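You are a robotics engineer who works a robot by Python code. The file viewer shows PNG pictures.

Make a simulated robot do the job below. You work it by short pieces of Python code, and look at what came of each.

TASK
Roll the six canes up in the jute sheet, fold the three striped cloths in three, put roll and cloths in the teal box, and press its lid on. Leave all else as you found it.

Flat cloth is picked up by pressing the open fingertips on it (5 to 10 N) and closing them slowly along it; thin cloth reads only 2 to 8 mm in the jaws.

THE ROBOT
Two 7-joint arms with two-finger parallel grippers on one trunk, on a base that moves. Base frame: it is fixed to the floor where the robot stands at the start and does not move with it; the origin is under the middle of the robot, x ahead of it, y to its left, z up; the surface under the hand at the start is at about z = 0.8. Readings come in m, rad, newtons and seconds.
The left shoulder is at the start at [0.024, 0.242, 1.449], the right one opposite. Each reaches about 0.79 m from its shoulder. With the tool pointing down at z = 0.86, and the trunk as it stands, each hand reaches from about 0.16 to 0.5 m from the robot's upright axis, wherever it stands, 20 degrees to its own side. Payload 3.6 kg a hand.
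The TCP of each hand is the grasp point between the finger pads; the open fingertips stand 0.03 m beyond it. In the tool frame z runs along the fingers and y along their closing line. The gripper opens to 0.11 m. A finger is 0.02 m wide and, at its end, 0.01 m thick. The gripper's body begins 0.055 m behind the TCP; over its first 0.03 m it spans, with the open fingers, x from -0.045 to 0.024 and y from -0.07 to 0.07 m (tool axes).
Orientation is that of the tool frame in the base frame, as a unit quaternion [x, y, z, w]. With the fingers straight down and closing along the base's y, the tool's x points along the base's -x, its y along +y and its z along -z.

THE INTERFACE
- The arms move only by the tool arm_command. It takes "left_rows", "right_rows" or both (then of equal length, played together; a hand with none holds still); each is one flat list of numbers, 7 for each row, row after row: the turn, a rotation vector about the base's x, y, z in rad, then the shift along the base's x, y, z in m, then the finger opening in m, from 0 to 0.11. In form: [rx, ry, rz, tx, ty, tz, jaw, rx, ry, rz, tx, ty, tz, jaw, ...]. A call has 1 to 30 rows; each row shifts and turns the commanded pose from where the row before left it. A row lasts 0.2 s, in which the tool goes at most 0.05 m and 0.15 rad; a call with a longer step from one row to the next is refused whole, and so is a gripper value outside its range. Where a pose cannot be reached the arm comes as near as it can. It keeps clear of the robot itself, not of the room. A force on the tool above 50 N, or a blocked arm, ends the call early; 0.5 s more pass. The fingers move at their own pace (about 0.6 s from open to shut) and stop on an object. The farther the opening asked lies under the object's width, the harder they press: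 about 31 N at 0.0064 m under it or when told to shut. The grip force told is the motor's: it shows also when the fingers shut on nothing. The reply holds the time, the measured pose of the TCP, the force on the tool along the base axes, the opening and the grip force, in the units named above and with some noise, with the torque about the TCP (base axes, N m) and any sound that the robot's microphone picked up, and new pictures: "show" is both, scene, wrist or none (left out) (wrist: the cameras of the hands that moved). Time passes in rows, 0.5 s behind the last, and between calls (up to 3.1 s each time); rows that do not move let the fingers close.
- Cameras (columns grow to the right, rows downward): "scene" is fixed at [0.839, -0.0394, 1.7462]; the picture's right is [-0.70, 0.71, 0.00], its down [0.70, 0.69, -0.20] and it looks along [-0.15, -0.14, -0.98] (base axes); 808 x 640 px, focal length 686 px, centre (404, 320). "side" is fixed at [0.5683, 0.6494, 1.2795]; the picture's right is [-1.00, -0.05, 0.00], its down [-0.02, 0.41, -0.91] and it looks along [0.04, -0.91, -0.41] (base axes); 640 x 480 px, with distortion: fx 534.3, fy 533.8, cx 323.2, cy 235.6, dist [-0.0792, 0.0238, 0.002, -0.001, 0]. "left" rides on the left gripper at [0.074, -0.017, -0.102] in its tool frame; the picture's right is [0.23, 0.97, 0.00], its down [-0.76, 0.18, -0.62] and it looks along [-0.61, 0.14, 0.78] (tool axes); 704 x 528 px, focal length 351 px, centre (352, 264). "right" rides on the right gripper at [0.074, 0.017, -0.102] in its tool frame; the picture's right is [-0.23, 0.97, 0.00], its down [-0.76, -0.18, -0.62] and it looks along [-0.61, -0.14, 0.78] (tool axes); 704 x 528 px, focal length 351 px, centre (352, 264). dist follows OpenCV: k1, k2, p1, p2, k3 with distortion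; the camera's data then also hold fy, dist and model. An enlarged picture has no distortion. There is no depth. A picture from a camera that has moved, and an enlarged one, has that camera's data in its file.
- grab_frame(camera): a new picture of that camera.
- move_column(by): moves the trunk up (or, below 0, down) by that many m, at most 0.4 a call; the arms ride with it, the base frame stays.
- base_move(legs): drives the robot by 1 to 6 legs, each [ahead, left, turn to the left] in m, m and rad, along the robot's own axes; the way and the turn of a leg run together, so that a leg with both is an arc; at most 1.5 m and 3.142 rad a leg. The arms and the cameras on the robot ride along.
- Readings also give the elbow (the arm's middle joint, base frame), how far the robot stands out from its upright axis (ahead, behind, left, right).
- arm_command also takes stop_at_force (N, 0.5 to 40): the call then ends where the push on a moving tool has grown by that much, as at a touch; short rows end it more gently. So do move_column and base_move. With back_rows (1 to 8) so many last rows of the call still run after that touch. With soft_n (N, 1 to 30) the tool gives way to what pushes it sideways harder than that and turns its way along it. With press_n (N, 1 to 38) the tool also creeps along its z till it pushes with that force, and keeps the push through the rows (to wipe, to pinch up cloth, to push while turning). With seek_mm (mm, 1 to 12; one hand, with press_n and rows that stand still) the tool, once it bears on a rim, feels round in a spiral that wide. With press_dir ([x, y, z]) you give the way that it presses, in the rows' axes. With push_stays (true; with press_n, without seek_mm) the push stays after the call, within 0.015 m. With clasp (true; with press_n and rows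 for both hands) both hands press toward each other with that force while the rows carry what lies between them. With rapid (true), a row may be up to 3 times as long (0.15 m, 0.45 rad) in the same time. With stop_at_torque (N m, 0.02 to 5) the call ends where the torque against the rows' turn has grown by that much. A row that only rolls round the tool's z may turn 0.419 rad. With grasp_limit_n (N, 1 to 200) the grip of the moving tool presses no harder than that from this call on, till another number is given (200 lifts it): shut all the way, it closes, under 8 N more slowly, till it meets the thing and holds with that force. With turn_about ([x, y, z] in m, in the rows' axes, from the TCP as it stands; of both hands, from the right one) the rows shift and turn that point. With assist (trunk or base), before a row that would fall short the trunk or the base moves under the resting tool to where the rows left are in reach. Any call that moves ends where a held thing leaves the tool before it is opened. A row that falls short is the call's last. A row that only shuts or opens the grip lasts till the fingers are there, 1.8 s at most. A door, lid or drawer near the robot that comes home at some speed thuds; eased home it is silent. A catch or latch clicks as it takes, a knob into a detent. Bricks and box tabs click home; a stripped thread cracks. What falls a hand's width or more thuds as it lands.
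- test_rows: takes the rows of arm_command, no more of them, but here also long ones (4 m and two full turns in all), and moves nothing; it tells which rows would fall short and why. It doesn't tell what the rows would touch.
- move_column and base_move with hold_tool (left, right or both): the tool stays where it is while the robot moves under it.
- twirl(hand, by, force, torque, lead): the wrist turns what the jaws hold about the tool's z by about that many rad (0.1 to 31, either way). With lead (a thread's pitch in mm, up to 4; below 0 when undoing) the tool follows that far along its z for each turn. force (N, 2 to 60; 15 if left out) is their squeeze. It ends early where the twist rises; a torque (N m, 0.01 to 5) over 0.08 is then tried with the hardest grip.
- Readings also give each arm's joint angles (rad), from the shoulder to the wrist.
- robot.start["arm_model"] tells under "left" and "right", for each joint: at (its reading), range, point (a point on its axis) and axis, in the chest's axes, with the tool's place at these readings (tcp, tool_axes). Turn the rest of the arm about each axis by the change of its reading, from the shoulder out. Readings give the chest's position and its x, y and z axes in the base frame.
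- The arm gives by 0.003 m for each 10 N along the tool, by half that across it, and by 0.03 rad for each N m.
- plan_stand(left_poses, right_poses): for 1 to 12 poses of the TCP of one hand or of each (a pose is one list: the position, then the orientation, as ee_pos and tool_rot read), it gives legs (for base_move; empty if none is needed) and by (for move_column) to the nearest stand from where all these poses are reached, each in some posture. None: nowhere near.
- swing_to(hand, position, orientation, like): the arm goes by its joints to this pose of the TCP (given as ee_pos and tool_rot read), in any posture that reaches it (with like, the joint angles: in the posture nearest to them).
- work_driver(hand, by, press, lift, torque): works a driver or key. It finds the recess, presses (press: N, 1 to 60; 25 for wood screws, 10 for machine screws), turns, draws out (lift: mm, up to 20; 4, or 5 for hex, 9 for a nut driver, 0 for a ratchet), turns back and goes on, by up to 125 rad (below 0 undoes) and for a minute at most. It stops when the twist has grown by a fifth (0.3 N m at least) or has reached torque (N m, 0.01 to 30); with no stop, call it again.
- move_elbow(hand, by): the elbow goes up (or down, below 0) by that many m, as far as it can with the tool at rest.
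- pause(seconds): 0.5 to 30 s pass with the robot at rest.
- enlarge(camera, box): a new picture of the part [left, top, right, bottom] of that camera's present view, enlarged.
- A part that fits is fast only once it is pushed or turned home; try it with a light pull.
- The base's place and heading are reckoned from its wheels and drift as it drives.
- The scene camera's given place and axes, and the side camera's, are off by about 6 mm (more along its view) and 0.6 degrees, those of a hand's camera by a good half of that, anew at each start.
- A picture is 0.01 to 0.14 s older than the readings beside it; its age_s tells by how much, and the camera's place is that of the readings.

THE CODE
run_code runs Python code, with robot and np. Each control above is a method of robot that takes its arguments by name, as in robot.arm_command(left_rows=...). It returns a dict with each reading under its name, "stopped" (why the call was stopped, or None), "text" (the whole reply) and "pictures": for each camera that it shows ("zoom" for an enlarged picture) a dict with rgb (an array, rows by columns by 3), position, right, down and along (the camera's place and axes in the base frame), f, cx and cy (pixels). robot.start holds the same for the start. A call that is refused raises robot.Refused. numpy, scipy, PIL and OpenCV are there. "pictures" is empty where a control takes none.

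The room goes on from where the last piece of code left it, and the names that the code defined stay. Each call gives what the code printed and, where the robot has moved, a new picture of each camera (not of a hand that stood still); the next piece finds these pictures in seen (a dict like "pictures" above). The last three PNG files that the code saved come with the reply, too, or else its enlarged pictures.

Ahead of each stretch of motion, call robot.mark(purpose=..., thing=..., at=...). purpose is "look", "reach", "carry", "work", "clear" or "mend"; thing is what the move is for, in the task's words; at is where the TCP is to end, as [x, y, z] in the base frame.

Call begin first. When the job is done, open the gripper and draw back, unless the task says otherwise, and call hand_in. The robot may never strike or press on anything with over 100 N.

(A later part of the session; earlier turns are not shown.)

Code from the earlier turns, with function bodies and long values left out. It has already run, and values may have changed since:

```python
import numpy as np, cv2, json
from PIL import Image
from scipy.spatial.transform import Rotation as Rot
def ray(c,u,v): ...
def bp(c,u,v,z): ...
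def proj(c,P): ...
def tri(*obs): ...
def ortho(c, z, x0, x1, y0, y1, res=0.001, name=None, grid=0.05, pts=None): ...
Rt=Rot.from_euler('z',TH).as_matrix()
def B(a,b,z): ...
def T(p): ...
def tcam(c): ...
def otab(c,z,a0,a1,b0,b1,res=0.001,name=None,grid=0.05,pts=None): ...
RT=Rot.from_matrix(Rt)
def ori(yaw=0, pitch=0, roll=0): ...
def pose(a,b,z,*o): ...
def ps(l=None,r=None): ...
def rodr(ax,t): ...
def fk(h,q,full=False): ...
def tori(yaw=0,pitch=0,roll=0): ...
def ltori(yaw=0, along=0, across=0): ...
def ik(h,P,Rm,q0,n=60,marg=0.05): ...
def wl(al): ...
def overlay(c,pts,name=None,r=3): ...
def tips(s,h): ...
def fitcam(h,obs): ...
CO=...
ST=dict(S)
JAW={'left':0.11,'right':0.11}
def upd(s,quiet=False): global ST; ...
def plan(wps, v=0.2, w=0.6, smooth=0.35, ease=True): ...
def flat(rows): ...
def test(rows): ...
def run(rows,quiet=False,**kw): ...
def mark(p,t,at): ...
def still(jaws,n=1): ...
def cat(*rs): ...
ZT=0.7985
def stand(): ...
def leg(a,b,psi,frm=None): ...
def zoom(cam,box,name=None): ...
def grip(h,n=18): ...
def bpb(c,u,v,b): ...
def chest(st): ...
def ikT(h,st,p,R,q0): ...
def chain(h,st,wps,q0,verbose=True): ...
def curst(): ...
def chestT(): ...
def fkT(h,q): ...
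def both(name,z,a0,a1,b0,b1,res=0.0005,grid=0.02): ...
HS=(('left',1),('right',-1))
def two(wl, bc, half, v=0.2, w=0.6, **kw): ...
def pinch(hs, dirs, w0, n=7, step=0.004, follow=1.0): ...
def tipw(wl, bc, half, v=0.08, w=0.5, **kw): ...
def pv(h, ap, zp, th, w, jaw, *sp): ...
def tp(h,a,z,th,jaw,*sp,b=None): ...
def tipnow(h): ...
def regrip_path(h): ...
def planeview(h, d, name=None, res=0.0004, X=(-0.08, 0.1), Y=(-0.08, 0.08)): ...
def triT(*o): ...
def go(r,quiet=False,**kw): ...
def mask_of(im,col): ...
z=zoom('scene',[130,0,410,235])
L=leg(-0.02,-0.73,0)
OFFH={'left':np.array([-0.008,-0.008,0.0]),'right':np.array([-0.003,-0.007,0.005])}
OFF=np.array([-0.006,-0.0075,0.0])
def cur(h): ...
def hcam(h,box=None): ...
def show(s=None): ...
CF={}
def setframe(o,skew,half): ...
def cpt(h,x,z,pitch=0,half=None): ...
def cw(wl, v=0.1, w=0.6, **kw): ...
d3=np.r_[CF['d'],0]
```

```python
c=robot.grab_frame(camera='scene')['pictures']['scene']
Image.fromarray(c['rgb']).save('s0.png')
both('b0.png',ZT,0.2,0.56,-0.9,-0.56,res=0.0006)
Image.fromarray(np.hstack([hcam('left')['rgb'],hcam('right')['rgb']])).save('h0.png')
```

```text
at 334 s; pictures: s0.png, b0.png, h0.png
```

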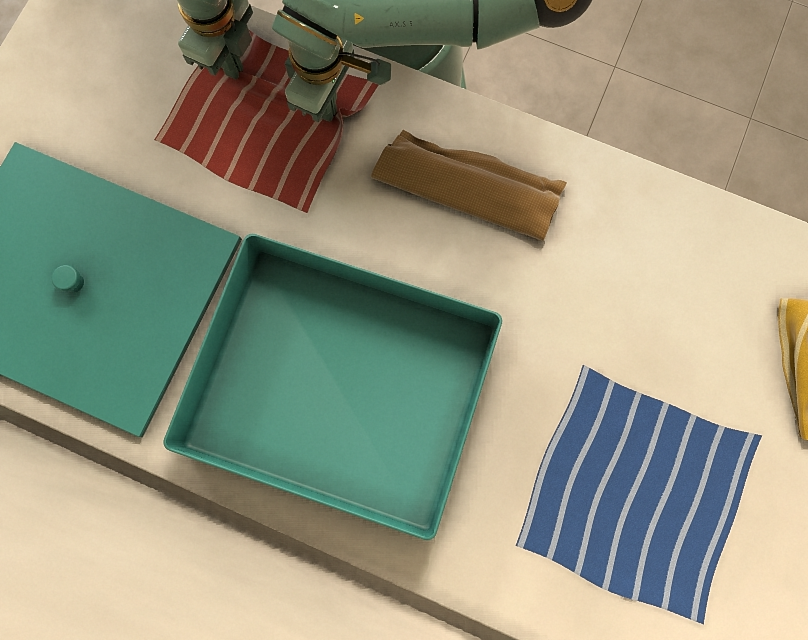

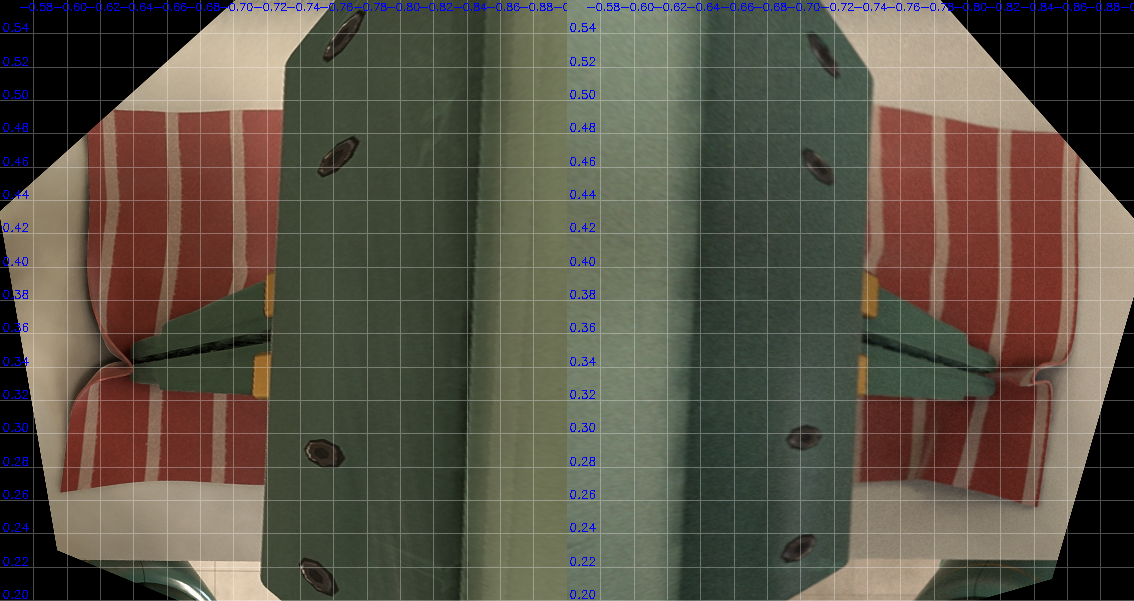

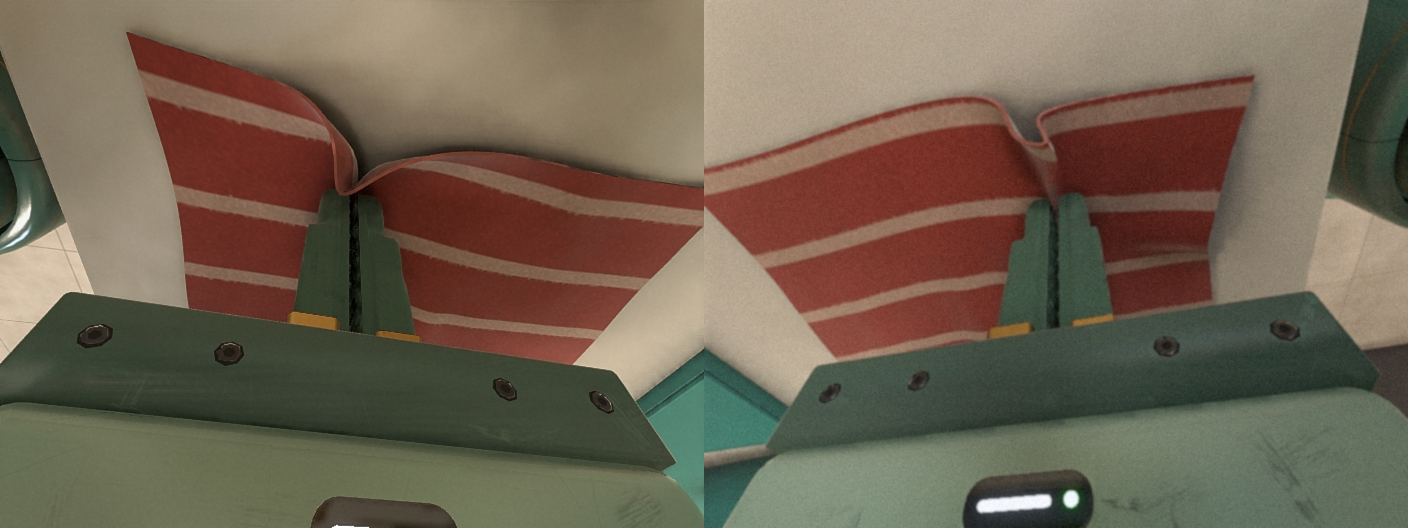

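```python
mark('work','red striped cloth',[0.345,-0.7285,ZT+0.215])
r=cw([(0.0,0.02,0,0.0,0.06),(0.006,0.185,0,0.0,0.14)])
s=go(r)
def look3(name='l.png',box=[130,0,410,235]):
    z=zoom('scene',box); sdp=robot.grab_frame(camera='side')['pictures']['side']
    Image.fromarray(z['rgb']).save('z_'+name)
    return z
z=look3()
```

```text
t 336.1 stopped: None
  left tip [ 0.3497 -0.6482  0.9805] z [ 0.  0. -1.] yaw -92.8 w 0.0018 g 17.1 F [-0.2 -1.   0.4] q [ 1.09  0.46 -1.3   2.02  1.92 -2.23  0.62] el [ 0.28 -0.38  1.15]
  right tip [ 0.3407 -0.8094  0.9818] z [-0. -0. -1.] yaw 86.6 w 0.0023 g 16.2 F [-0.1  1.   0. ] q [ 0.98  0.45 -1.16  2.05  2.01 -2.44  0.82] el [ 0.26 -1.09  1.13]
at 336 s; pictures: scene, right, left, side, z_l.png
```

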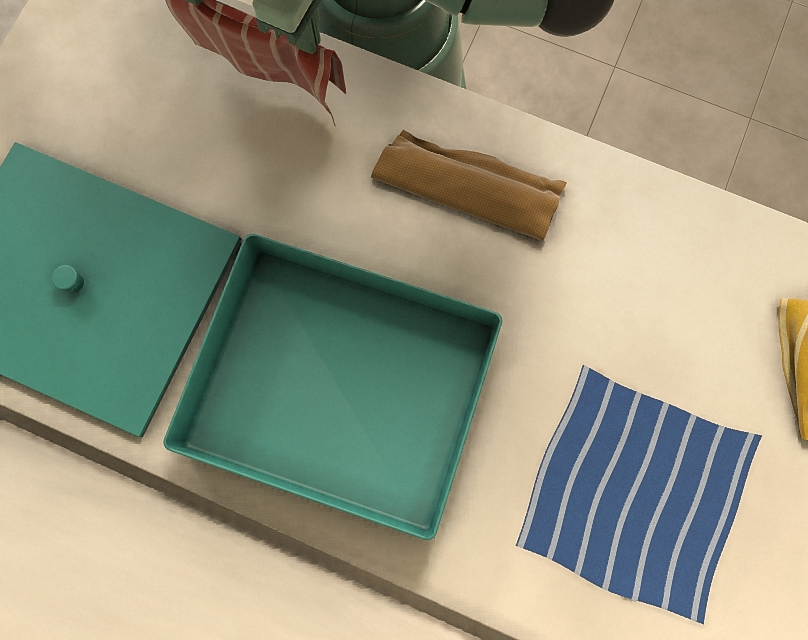

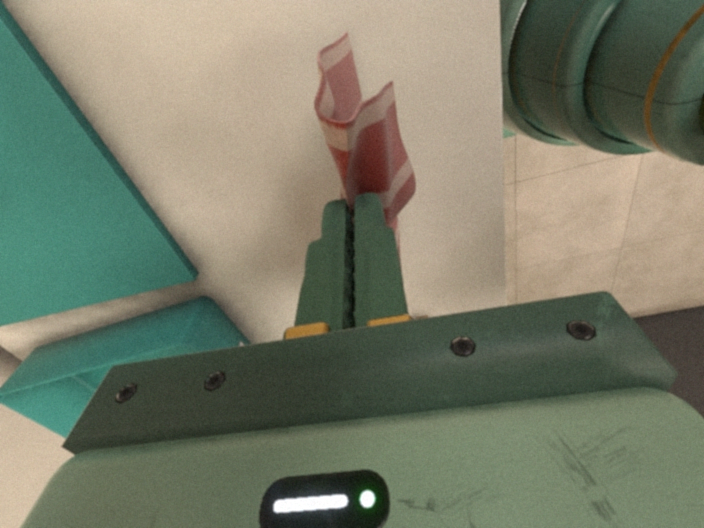

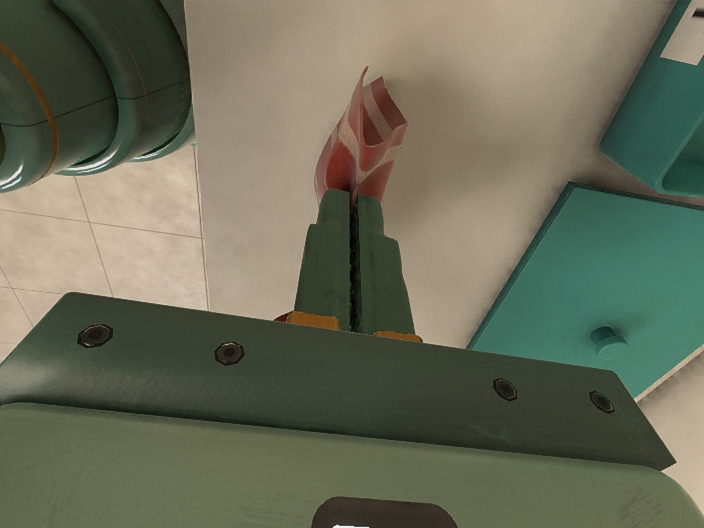

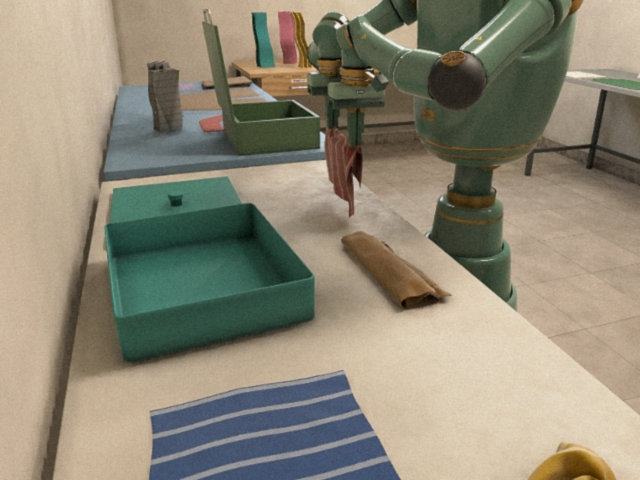

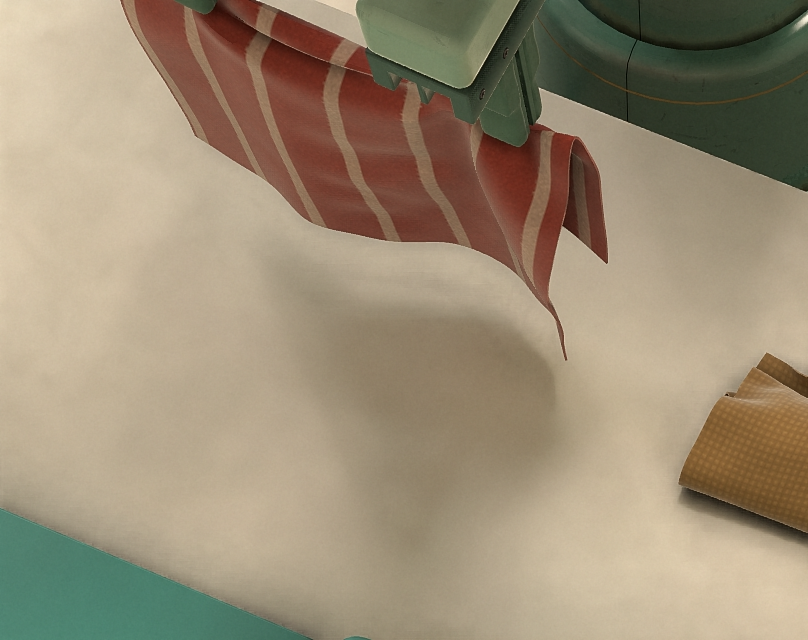

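```python
zs=zoom('side',[280,110,430,240],'zs.png')
print(zs['rgb'].shape)
```

```text
(480, 640, 3)
at 339 s; pictures: zs.png
```

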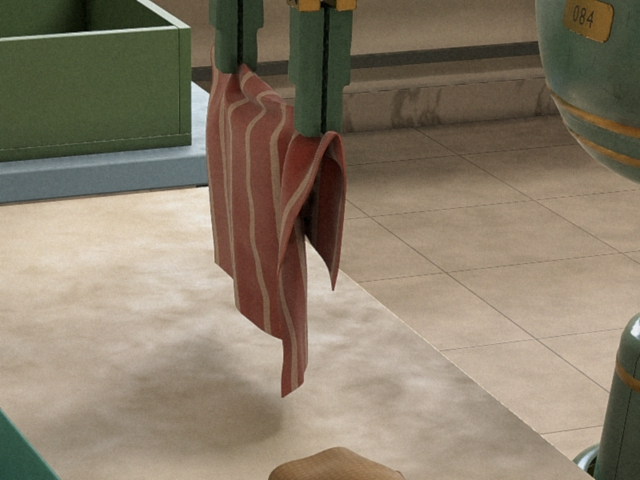

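```python
print(triT((z,567,360),(zs,283,398)))
print(triT((z,607,263),(zs,333,291)))
print(triT((z,197,137),(zs,215,263)))
print(triT((z,310,222),(zs,236,306)))
print(triT((z,578,140),(zs,333,132)))
```

```text
(array([ 0.3755, -0.6233,  0.8268]), [0.004, 0.004])
(array([ 0.3517, -0.6044,  0.8991]), [0.0031, 0.0031])
(array([ 0.3386, -0.8606,  0.8336]), [0.004, 0.004])
(array([ 0.3531, -0.7845,  0.8273]), [0.0078, 0.0078])
(array([ 0.3495, -0.6121,  0.9927]), [0.0012, 0.0012])
at 339 s; pictures: none, as the robot has not moved
```

```python
mark('work','red striped cloth',[0.452,-0.735,ZT+0.115])
r=cw([(0.012,0.158,0,0.0,0.08),(0.032,0.146,0,0.0,0.07),(0.068,0.12,0,0.0,0.08),(0.112,0.087,0,0.0,0.08)])
s=go(r)
z=look3()
zs=zoom('side',[240,130,410,260],'zs.png')
both('b0.png',ZT,0.26,0.56,-0.9,-0.56,res=0.0006)
```

```text
t 341.5 stopped: None
  left tip [ 0.4554 -0.6546  0.8856] z [-0.  0. -1.] yaw -93.4 w 0.0018 g 17.2 F [-0.1 -1.4  0.4] q [ 0.93  0.26 -1.15  1.41  1.53 -2.    0.01] el [ 0.27 -0.44  1.11]
  right tip [ 0.4459 -0.8146  0.8846] z [ 0.  0. -1.] yaw 86.6 w 0.0023 g 16.6 F [-0.1  1.6  0. ] q [ 0.78  0.25 -0.92  1.48  1.48 -2.2   0.13] el [ 0.24 -1.03  1.08]
at 342 s; pictures: scene, right, left, side, z_l.png, zs.png, b0.png
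```

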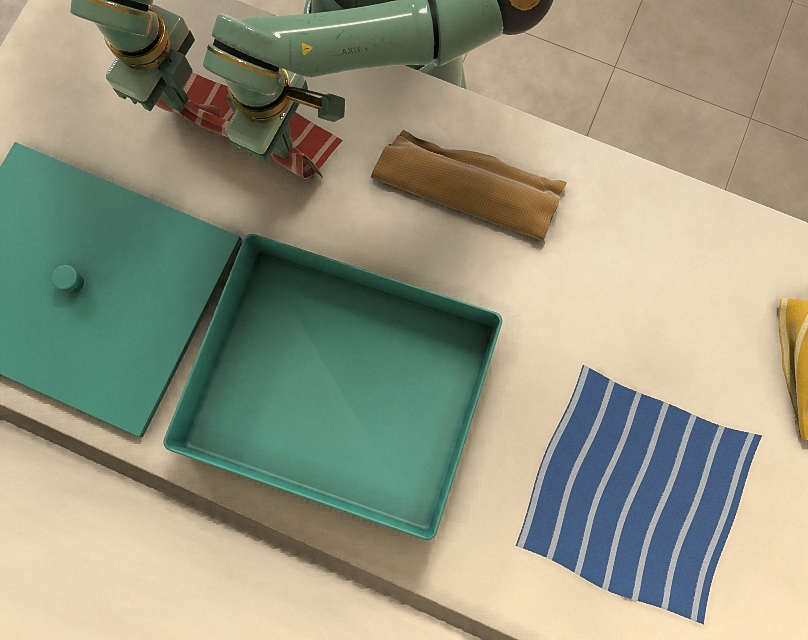

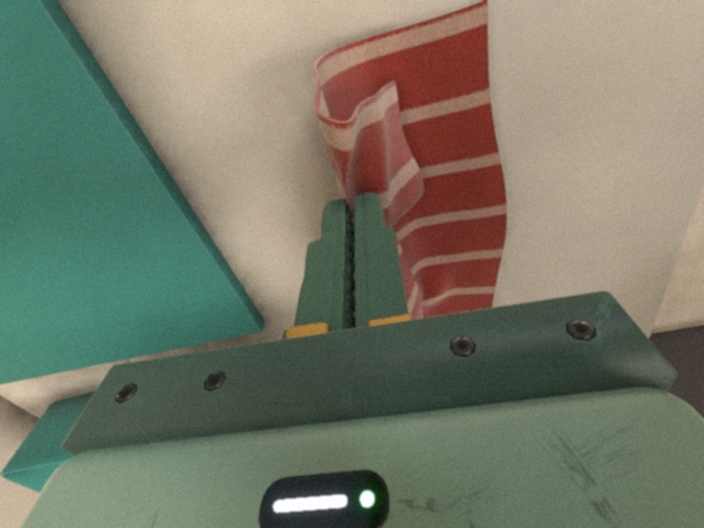

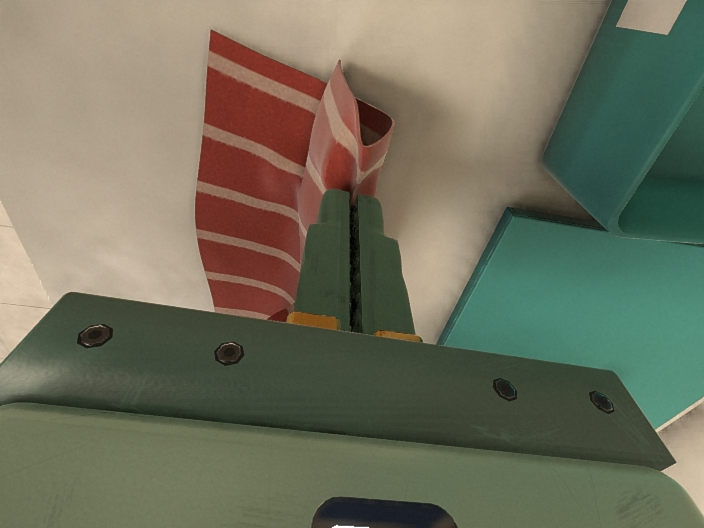

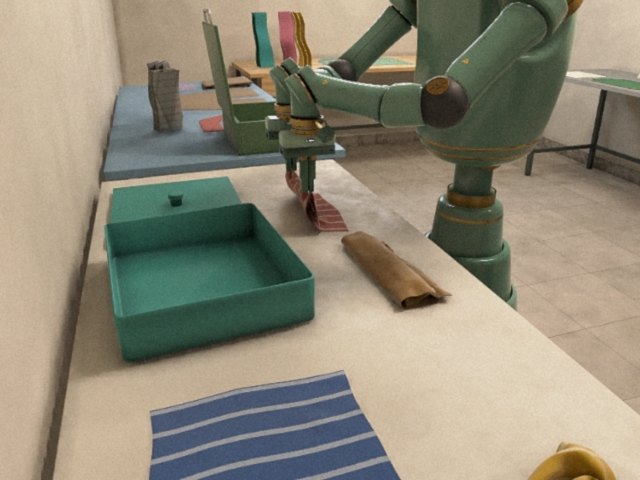

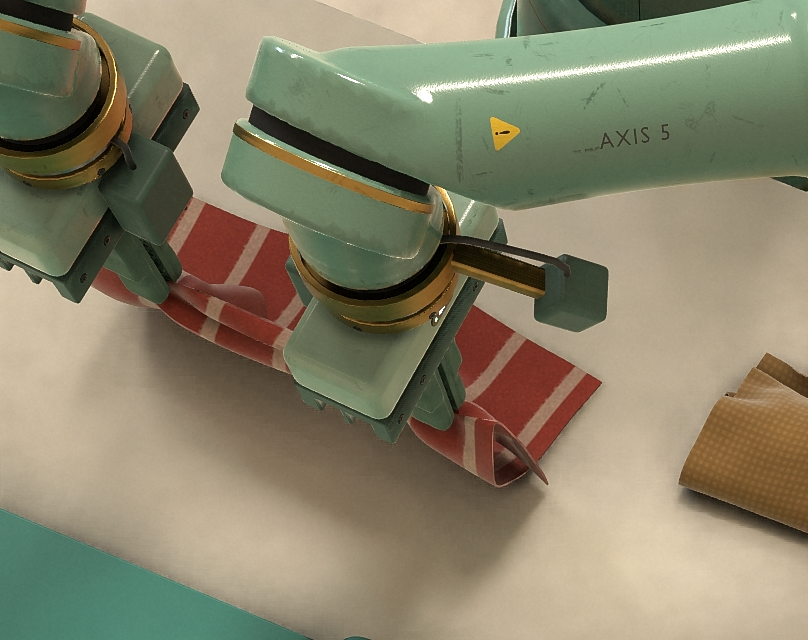

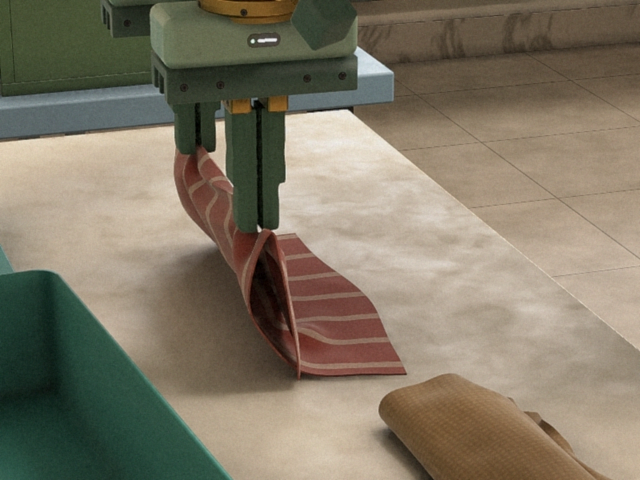

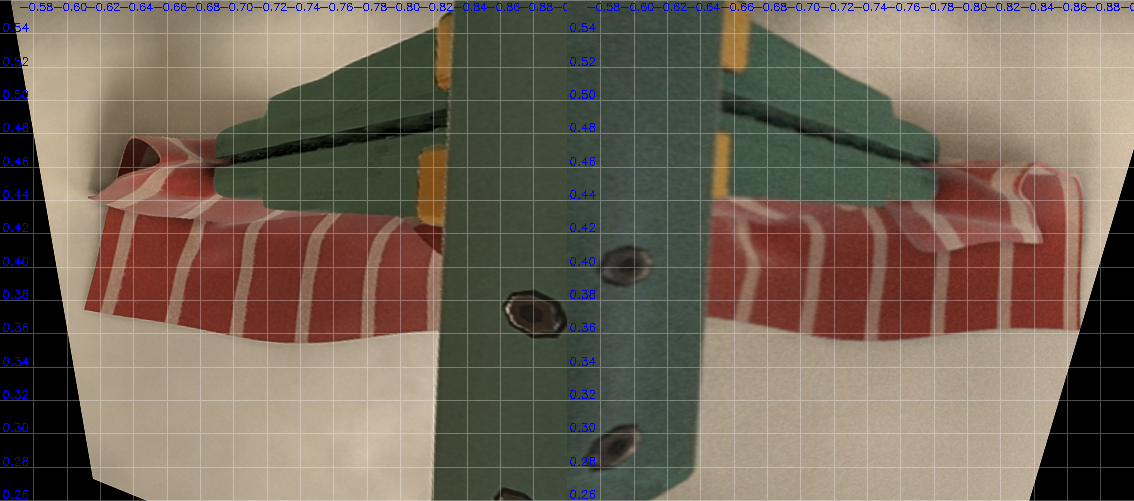

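```python
mark('work','red striped cloth',[0.374,-0.73,ZT+0.042])
r=cw([(0.112,0.078,0,0.0,0.06),(0.088,0.070,0,0.0,0.07),(0.066,0.056,0,0.0,0.07),(0.048,0.036,0,0.0,0.07),(0.034,0.012,0,0.0,0.06)])
s=go(r)
z=look3()
zs=zoom('side',[240,130,410,260],'zs.png')
both('b0.png',ZT,0.26,0.56,-0.9,-0.56,res=0.0006)
```

```text
t 344.1 stopped: None
  left tip [ 0.3776 -0.651   0.8106] z [-0.   -0.01 -1.  ] yaw -93.4 w 0.0018 g 17.3 F [-0.3 -2.   0.8] q [ 0.73  0.34 -1.23  1.56  1.32 -1.84  0.04] el [ 0.22 -0.41  1.07]
  right tip [ 0.3689 -0.8107  0.8107] z [-0.  0. -1.] yaw 87.1 w 0.0023 g 16.5 F [-0.3  1.8  0.3] q [ 0.57  0.31 -1.01  1.61  1.26 -2.01  0.11] el [ 0.19 -1.05  1.04]
at 346 s; pictures: scene, right, left, side, z_l.png, zs.png, b0.png
```

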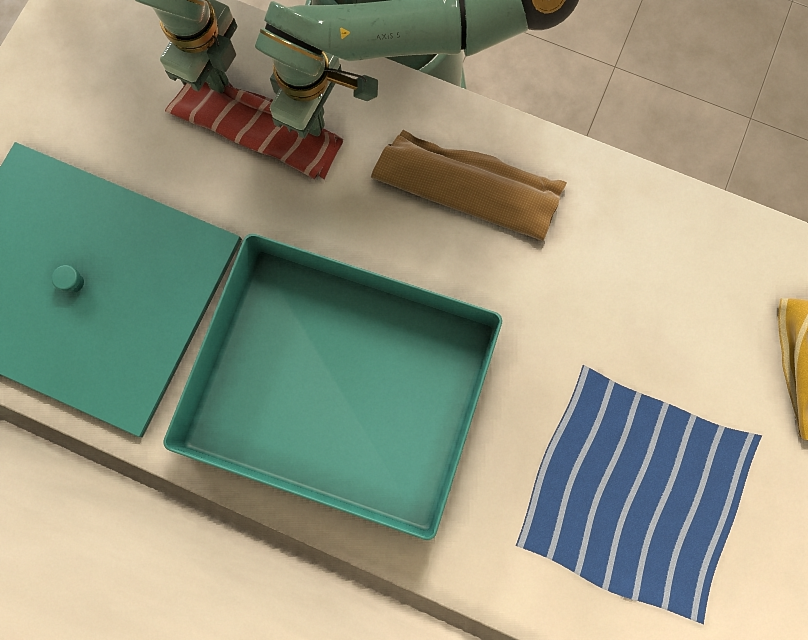

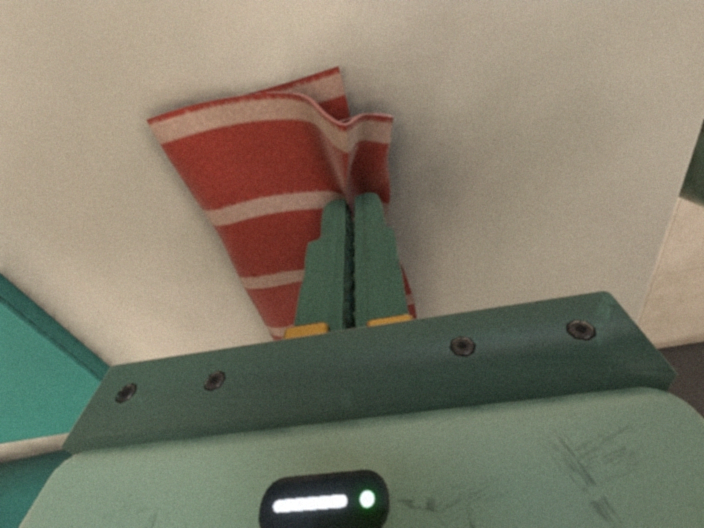

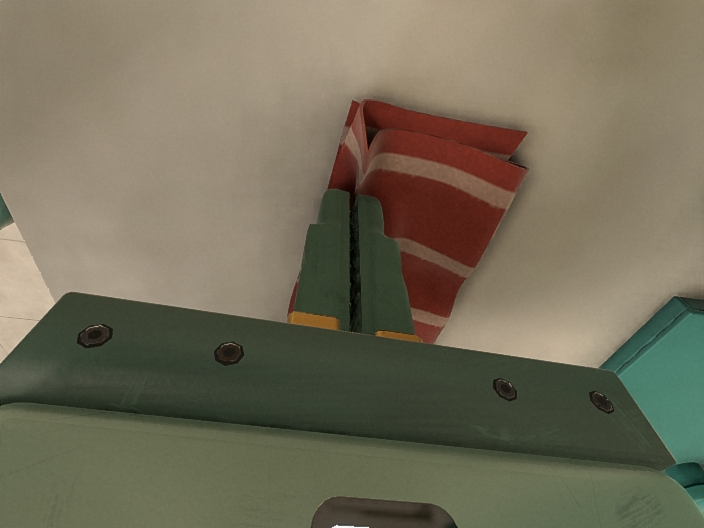

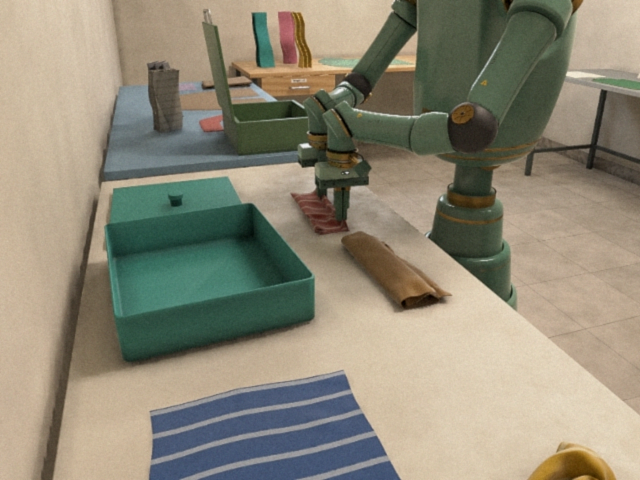

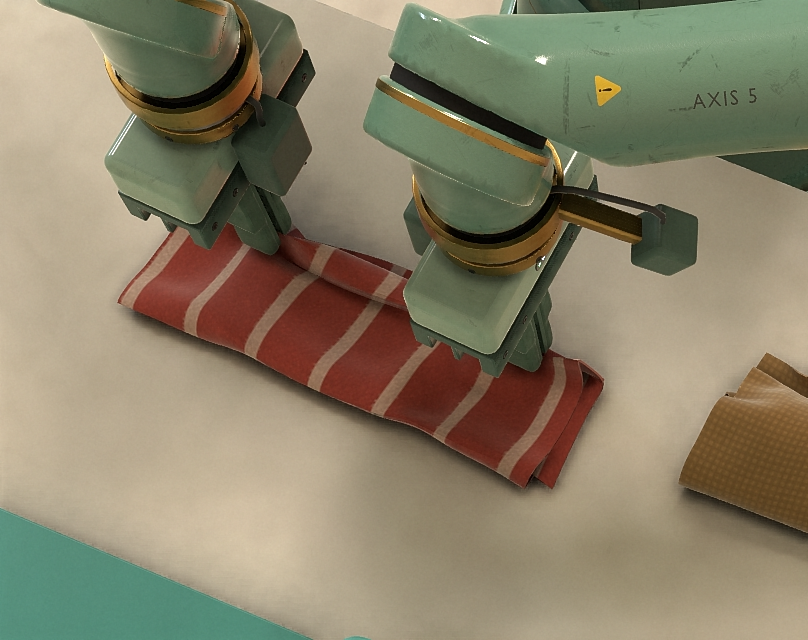

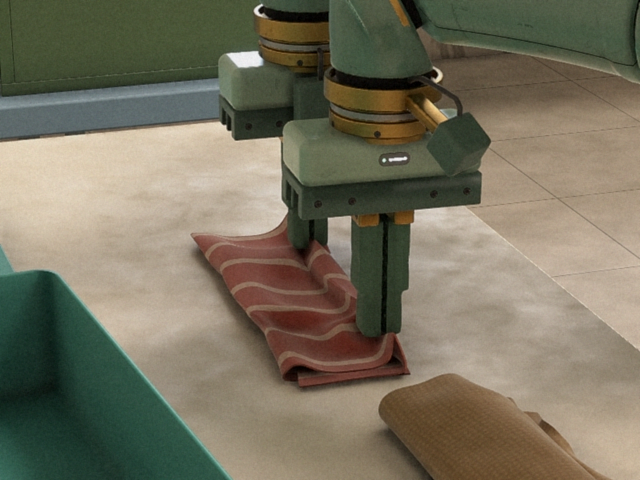

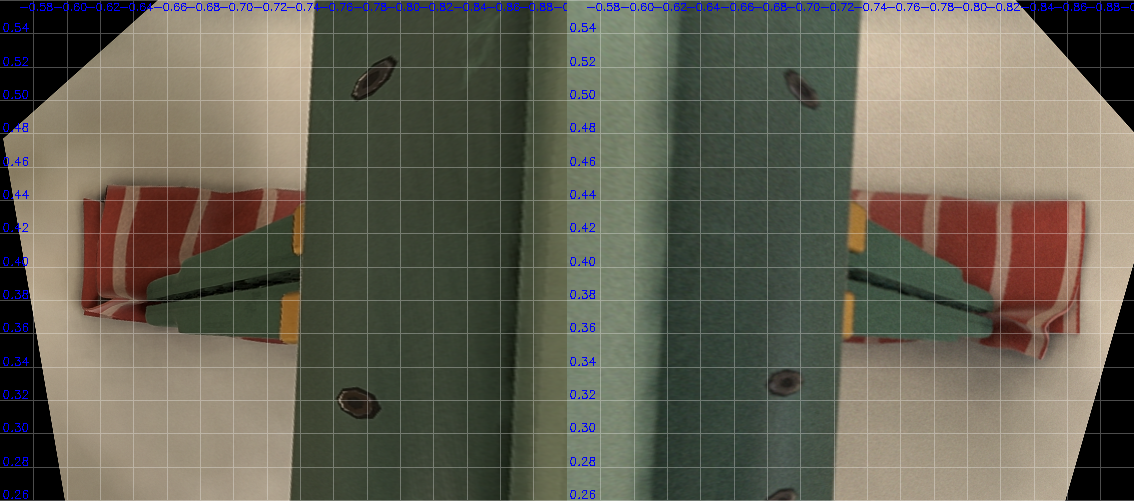

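```python
c=zoom('scene',[480,340,808,640])
Image.fromarray(otab(c,ZT,0.5,0.86,-0.22,0.14,0.0005,grid=0.02)).save('o.png')
print(stand(),curst())
```

```text
[-0.01821869 -0.72499237 -0.1297447 ] (np.float64(-0.018218693653462015), np.float64(-0.7249923718904655), np.float64(-0.1297446982118714), 1.2995)
at 346 s; pictures: o.png
```

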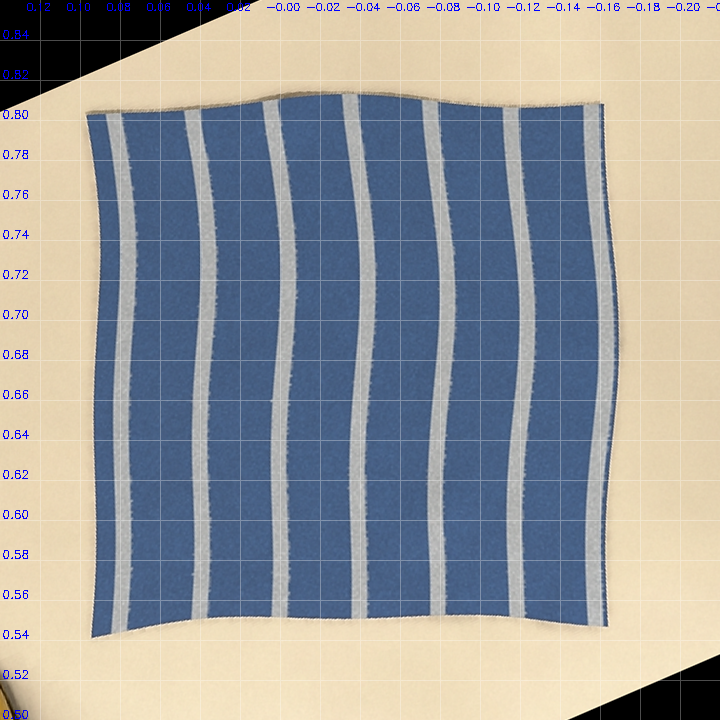

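```python
CFred=dict(CF)
setframe((0.635,-0.0355),0,0.08)
for st in [(0.035,-0.0355,0,1.2),(0.035,-0.0355,0,1.16),(0.035,-0.0355,0,1.12)]:
    print(st)
    for h in ('left','right'):
        chain(h,st,[('start',)+cpt(h,-0.2,0.12),('above',)+cpt(h,0,0.03),('pinch',)+cpt(h,0,0.0),('lift',)+cpt(h,-0.07,0.185),('lay',)+cpt(h,0.02,0.08),('end',)+cpt(h,-0.06,0.01)],ST[h+'_joint angles'])
CF.update(CFred)
```

```text
(0.035, -0.0355, 0, 1.2)
start 0.0 [ 1.24  0.46 -1.24  2.02  2.08 -2.32  0.73] [0.37 0.32 1.07]
above 0.0 [ 1.19  0.03 -0.92  0.85  1.43 -1.98 -0.31] [0.39 0.19 1.06]
pinch 0.0001 [ 1.17  0.01 -0.94  0.75  1.36 -1.86 -0.4 ] [0.38 0.18 1.05]
lift 0.0 [ 1.36  0.26 -1.02  1.47  2.19 -2.56  0.49] [0.4  0.26 1.11]
lay 0.0001 [ 1.26 -0.04 -0.76  0.76  1.39 -2.12 -0.31] [0.4  0.17 1.08]
end 0.0 [ 0.95  0.11 -0.81  1.24  1.41 -2.2  -0.07] [0.35 0.22 1.  ]
start 0.0 [ 1.13  0.41 -1.12  2.02  2.16 -2.54  0.84] [ 0.36 -0.38  1.04]
above 0.0 [ 1.11 -0.04 -0.66  0.85  1.22 -2.09 -0.35] [ 0.38 -0.25  1.04]
pinch 0.0001 [ 1.1  -0.06 -0.7   0.75  1.16 -1.94 -0.44] [ 0.37 -0.24  1.04]
lift 0.0002 [ 1.29  0.21 -0.9   1.47  2.26 -2.78  0.63] [ 0.4  -0.32  1.09]
lay 0.0001 [ 1.21 -0.11 -0.53  0.76  1.19 -2.2  -0.35] [ 0.39 -0.23  1.07]
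end 0.0 [ 0.84 -0.02 -0.55  1.24  1.22 -2.35 -0.15] [ 0.33 -0.26  0.97]
(0.035, -0.0355, 0, 1.16)
start 0.0 [ 1.39  0.47 -1.25  2.08  2.24 -2.35  0.84] [0.4  0.32 1.06]
above 0.0001 [ 1.22  0.08 -0.87  1.03  1.55 -2.2  -0.12] [0.4  0.21 1.01]
pinch 0.0001 [ 1.18  0.07 -0.89  0.98  1.46 -2.09 -0.21] [0.39 0.2  1.  ]
lift 0.0 [ 1.51  0.3  -1.08  1.52  2.36 -2.59  0.59] [0.42 0.27 1.1 ]
lay 0.0 [ 1.29 -0.01 -0.7   0.94  1.53 -2.37 -0.1 ] [0.41 0.18 1.04]
end 0.0 [ 0.99  0.13 -0.77  1.38  1.58 -2.45  0.14] [0.36 0.23 0.96]
start 0.0001 [ 1.3   0.43 -1.15  2.08  2.32 -2.54  0.96] [ 0.39 -0.38  1.04]
above 0.0 [ 1.11 -0.05 -0.56  1.03  1.33 -2.37 -0.15] [ 0.38 -0.25  0.99]
pinch 0.0001 [ 1.08 -0.04 -0.6   0.98  1.24 -2.23 -0.25] [ 0.38 -0.25  0.98]
lift 0.0 [ 1.46  0.27 -1.    1.52  2.42 -2.74  0.71] [ 0.42 -0.34  1.09]
lay 0.0001 [ 1.22 -0.11 -0.46  0.94  1.34 -2.49 -0.13] [ 0.4  -0.23  1.02]
end 0.0 [ 0.86 -0.05 -0.48  1.38  1.43 -2.68  0.1 ] [ 0.34 -0.25  0.93]
(0.035, -0.0355, 0, 1.12)
start 0.0001 [ 1.55  0.47 -1.25  2.12  2.39 -2.36  0.93] [0.42 0.32 1.06]
above 0.0001 [ 1.27  0.11 -0.85  1.17  1.72 -2.4   0.08] [0.41 0.22 0.98]
pinch 0.0001 [ 1.22  0.1  -0.85  1.14  1.61 -2.3  -0.01] [0.41 0.22 0.97]
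lift 0.0 [ 1.67  0.32 -1.13  1.55  2.5  -2.6   0.67] [0.44 0.28 1.09]
lay 0.0001 [ 1.35  0.03 -0.72  1.06  1.77 -2.59  0.14] [0.43 0.2  1.01]
end 0.0 [ 1.1   0.18 -0.83  1.5   1.84 -2.6   0.37] [0.38 0.24 0.93]
start 0.0001 [ 1.47  0.44 -1.16  2.12  2.47 -2.54  1.05] [ 0.41 -0.39  1.04]
above 0.0 [ 1.13 -0.08 -0.47  1.17  1.53 -2.72  0.11] [ 0.39 -0.24  0.95]
pinch 0.0001 [ 1.09 -0.06 -0.49  1.14  1.38 -2.54 -0.04] [ 0.39 -0.24  0.94]
lift 0.0 [ 1.63  0.3  -1.07  1.55  2.56 -2.71  0.76] [ 0.44 -0.35  1.08]
lay 0.0 [ 1.29 -0.06 -0.52  1.06  1.69 -2.77  0.19] [ 0.42 -0.24  0.99]
end 0.0 [ 1.03  0.11 -0.7   1.5   1.87 -2.79  0.45] [ 0.37 -0.29  0.92]
at 346 s; pictures: none, as the robot has not moved
```

```python
mark('clear','red striped cloth',[0.42,-0.73,ZT+0.23])
r=cw([(0.034,0.012,0,0.016,0.05),(0.016,0.016,0,0.016,0.04),(0.012,0.035,0,0.02,0.08),(0.08,0.20,0,0.028,0.2)])
s=go(r)
z=look3()
both('b0.png',ZT+0.003,0.3,0.5,-0.9,-0.56,res=0.0005)
```

```text
t 348.7 stopped: None
  left tip [ 0.4228 -0.6533  0.9985] z [-0.  0. -1.] yaw -92.9 w 0.0276 g 0.0 F [ 0.1 -0.4  0.7] q [ 1.14  0.36 -1.19  1.74  1.96 -2.28  0.44] el [ 0.29 -0.4   1.16]
  right tip [ 0.4139 -0.813   0.9987] z [-0.   -0.01 -1.  ] yaw 86.6 w 0.0292 g 0.1 F [-0.2  0.5  0. ] q [ 1.06  0.38 -1.08  1.79  2.01 -2.44  0.62] el [ 0.28 -1.07  1.15]
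at 349 s; pictures: scene, right, left, side, z_l.png, b0.png
```

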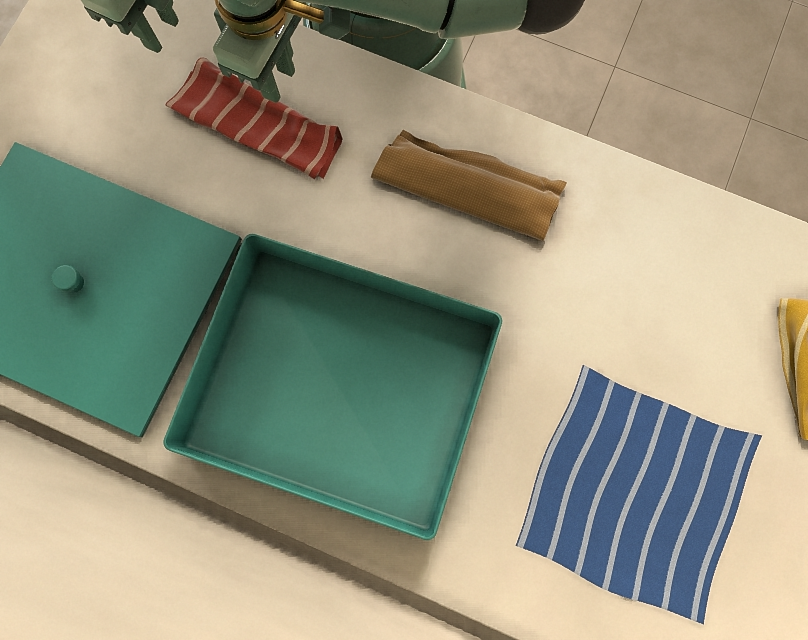

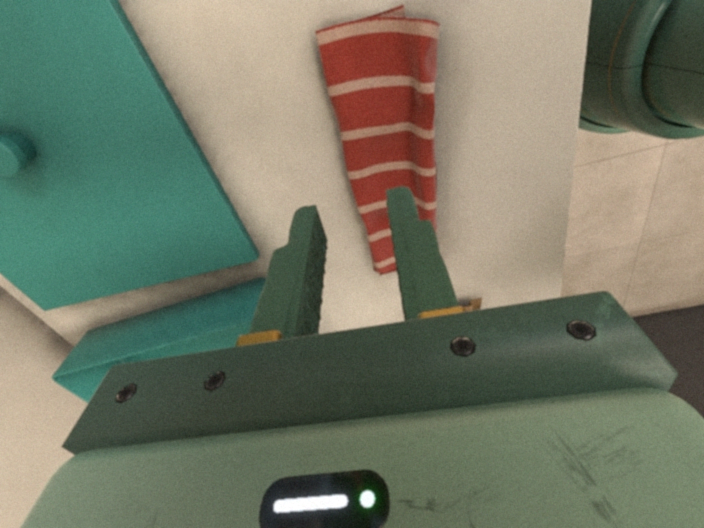

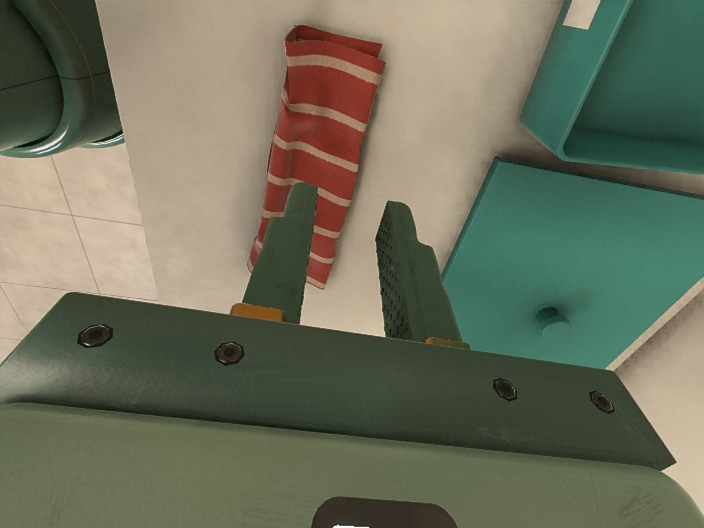

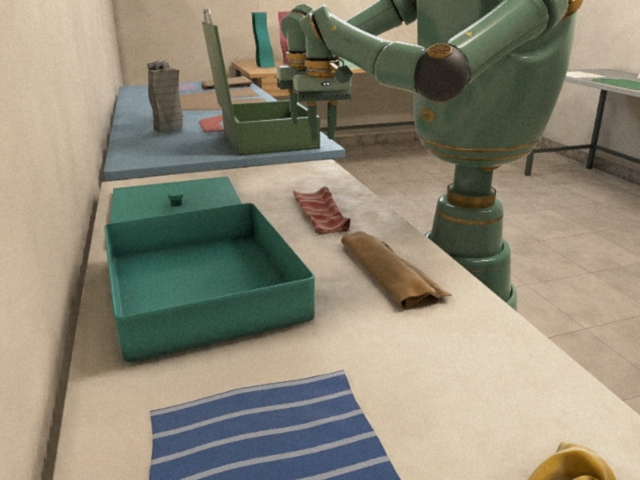

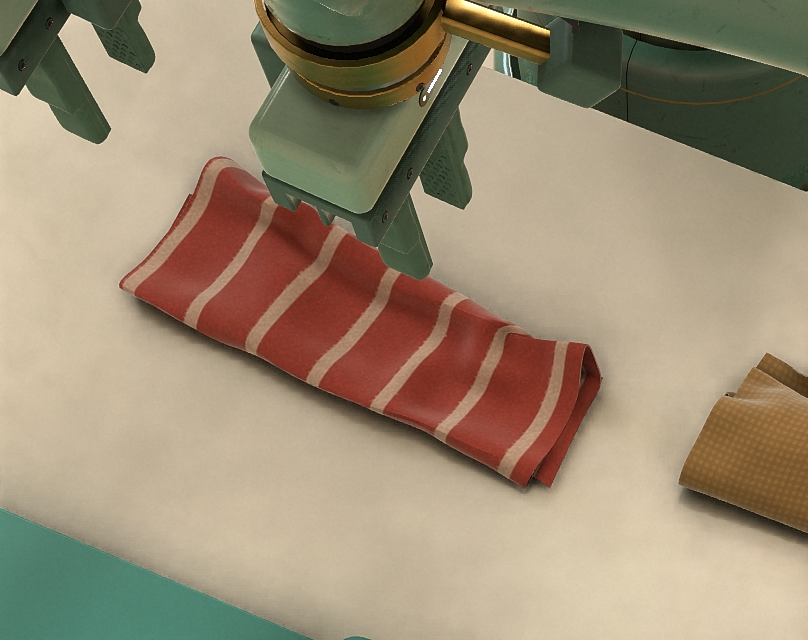

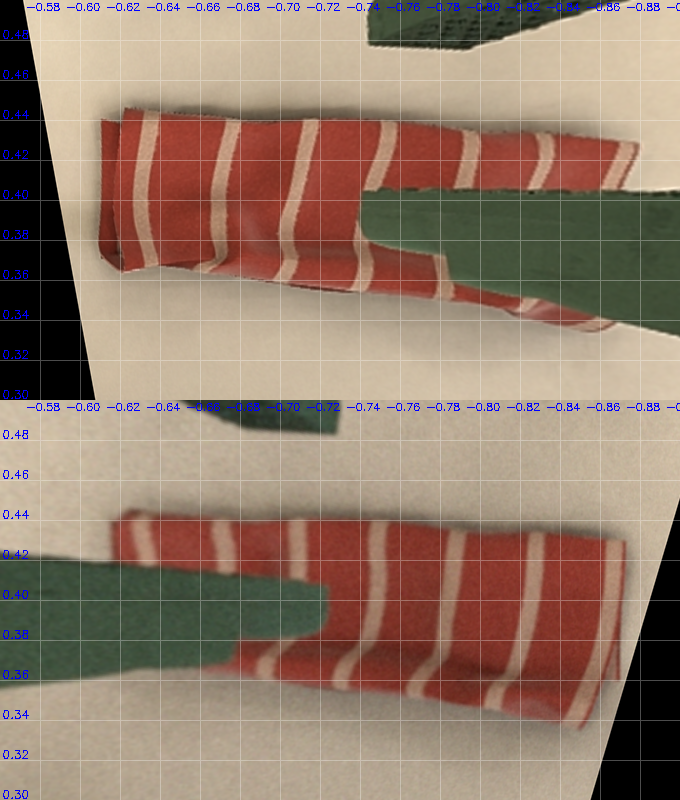

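```python
zs=zoom('side',[275,172,375,247],'zs.png')
c=hcam('left',[220,0,420,150]); Image.fromarray(c['rgb']).save('l.png')
c=hcam('right',[280,0,480,150]); Image.fromarray(c['rgb']).save('r.png')
```

```text
at 349 s; pictures: zs.png, l.png, r.png
```

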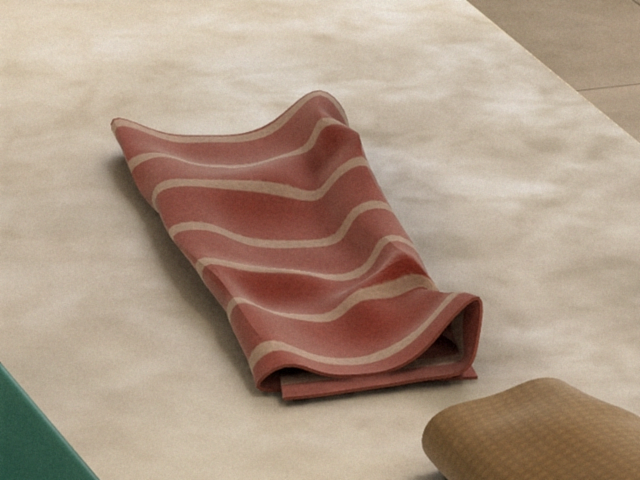

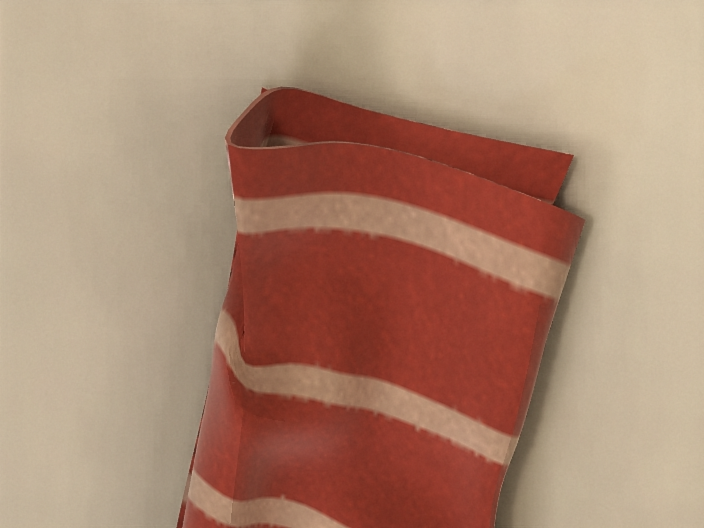

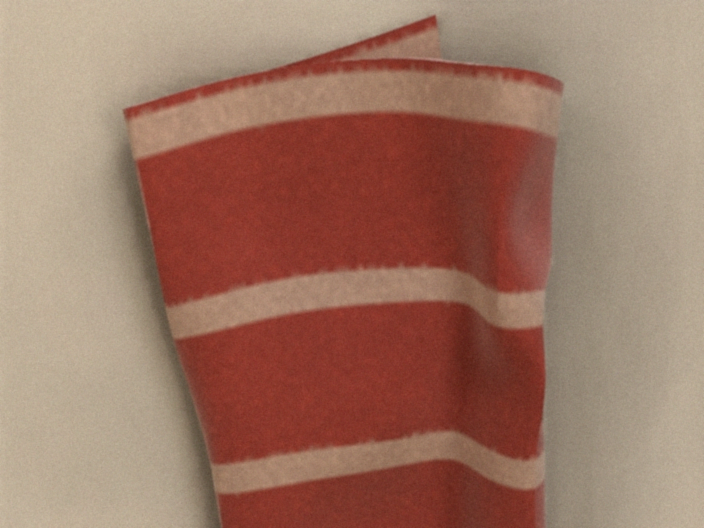

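```python
RED=dict(a0=0.355,a1=0.44,b0=-0.87,b1=-0.61)
mark('reach','blue striped cloth',[0.47,-0.0355,ZT+0.11])
upd(robot.base_move(legs=[leg(0.028,-0.0355,0)]))
upd(robot.move_column(by=-0.12))
print(stand(),ST['chest position'])
```

```text
t 353.2 stopped: None
  left tip [0.4616 0.0406 0.9985] z [ 0.  0. -1.] yaw -92.8 w 0.0276 g 0.0 F [-0.3 -0.1  0.3] q [ 1.14  0.36 -1.19  1.74  1.96 -2.28  0.44] el [0.33 0.29 1.16]
  right tip [ 0.4526 -0.1194  0.9987] z [-0.   -0.01 -1.  ] yaw 86.7 w 0.0292 g 0.0 F [-0.3  0.2  0. ] q [ 1.06  0.39 -1.08  1.79  2.01 -2.44  0.61] el [ 0.32 -0.37  1.15]
t 355.2 stopped: None
  left tip [0.4607 0.0403 0.8798] z [ 0.    0.01 -1.  ] yaw -92.8 w 0.0276 g 0.1 F [-0.5 -0.4  0.4] q [ 1.55  0.45 -1.62  1.87  1.96 -1.82  0.39] el [0.38 0.31 1.13]
  right tip [ 0.4524 -0.1206  0.8795] z [-0.   -0.01 -1.  ] yaw 86.6 w 0.0292 g 0.1 F [-0.6  0.3 -0.3] q [ 1.54  0.5  -1.59  1.92  1.97 -1.86  0.5 ] el [ 0.38 -0.41  1.12]
[ 0.02625934 -0.03333086 -0.07244892] [0.0844, -0.0098, 1.1794]
at 355 s; pictures: scene, right, left, side
```

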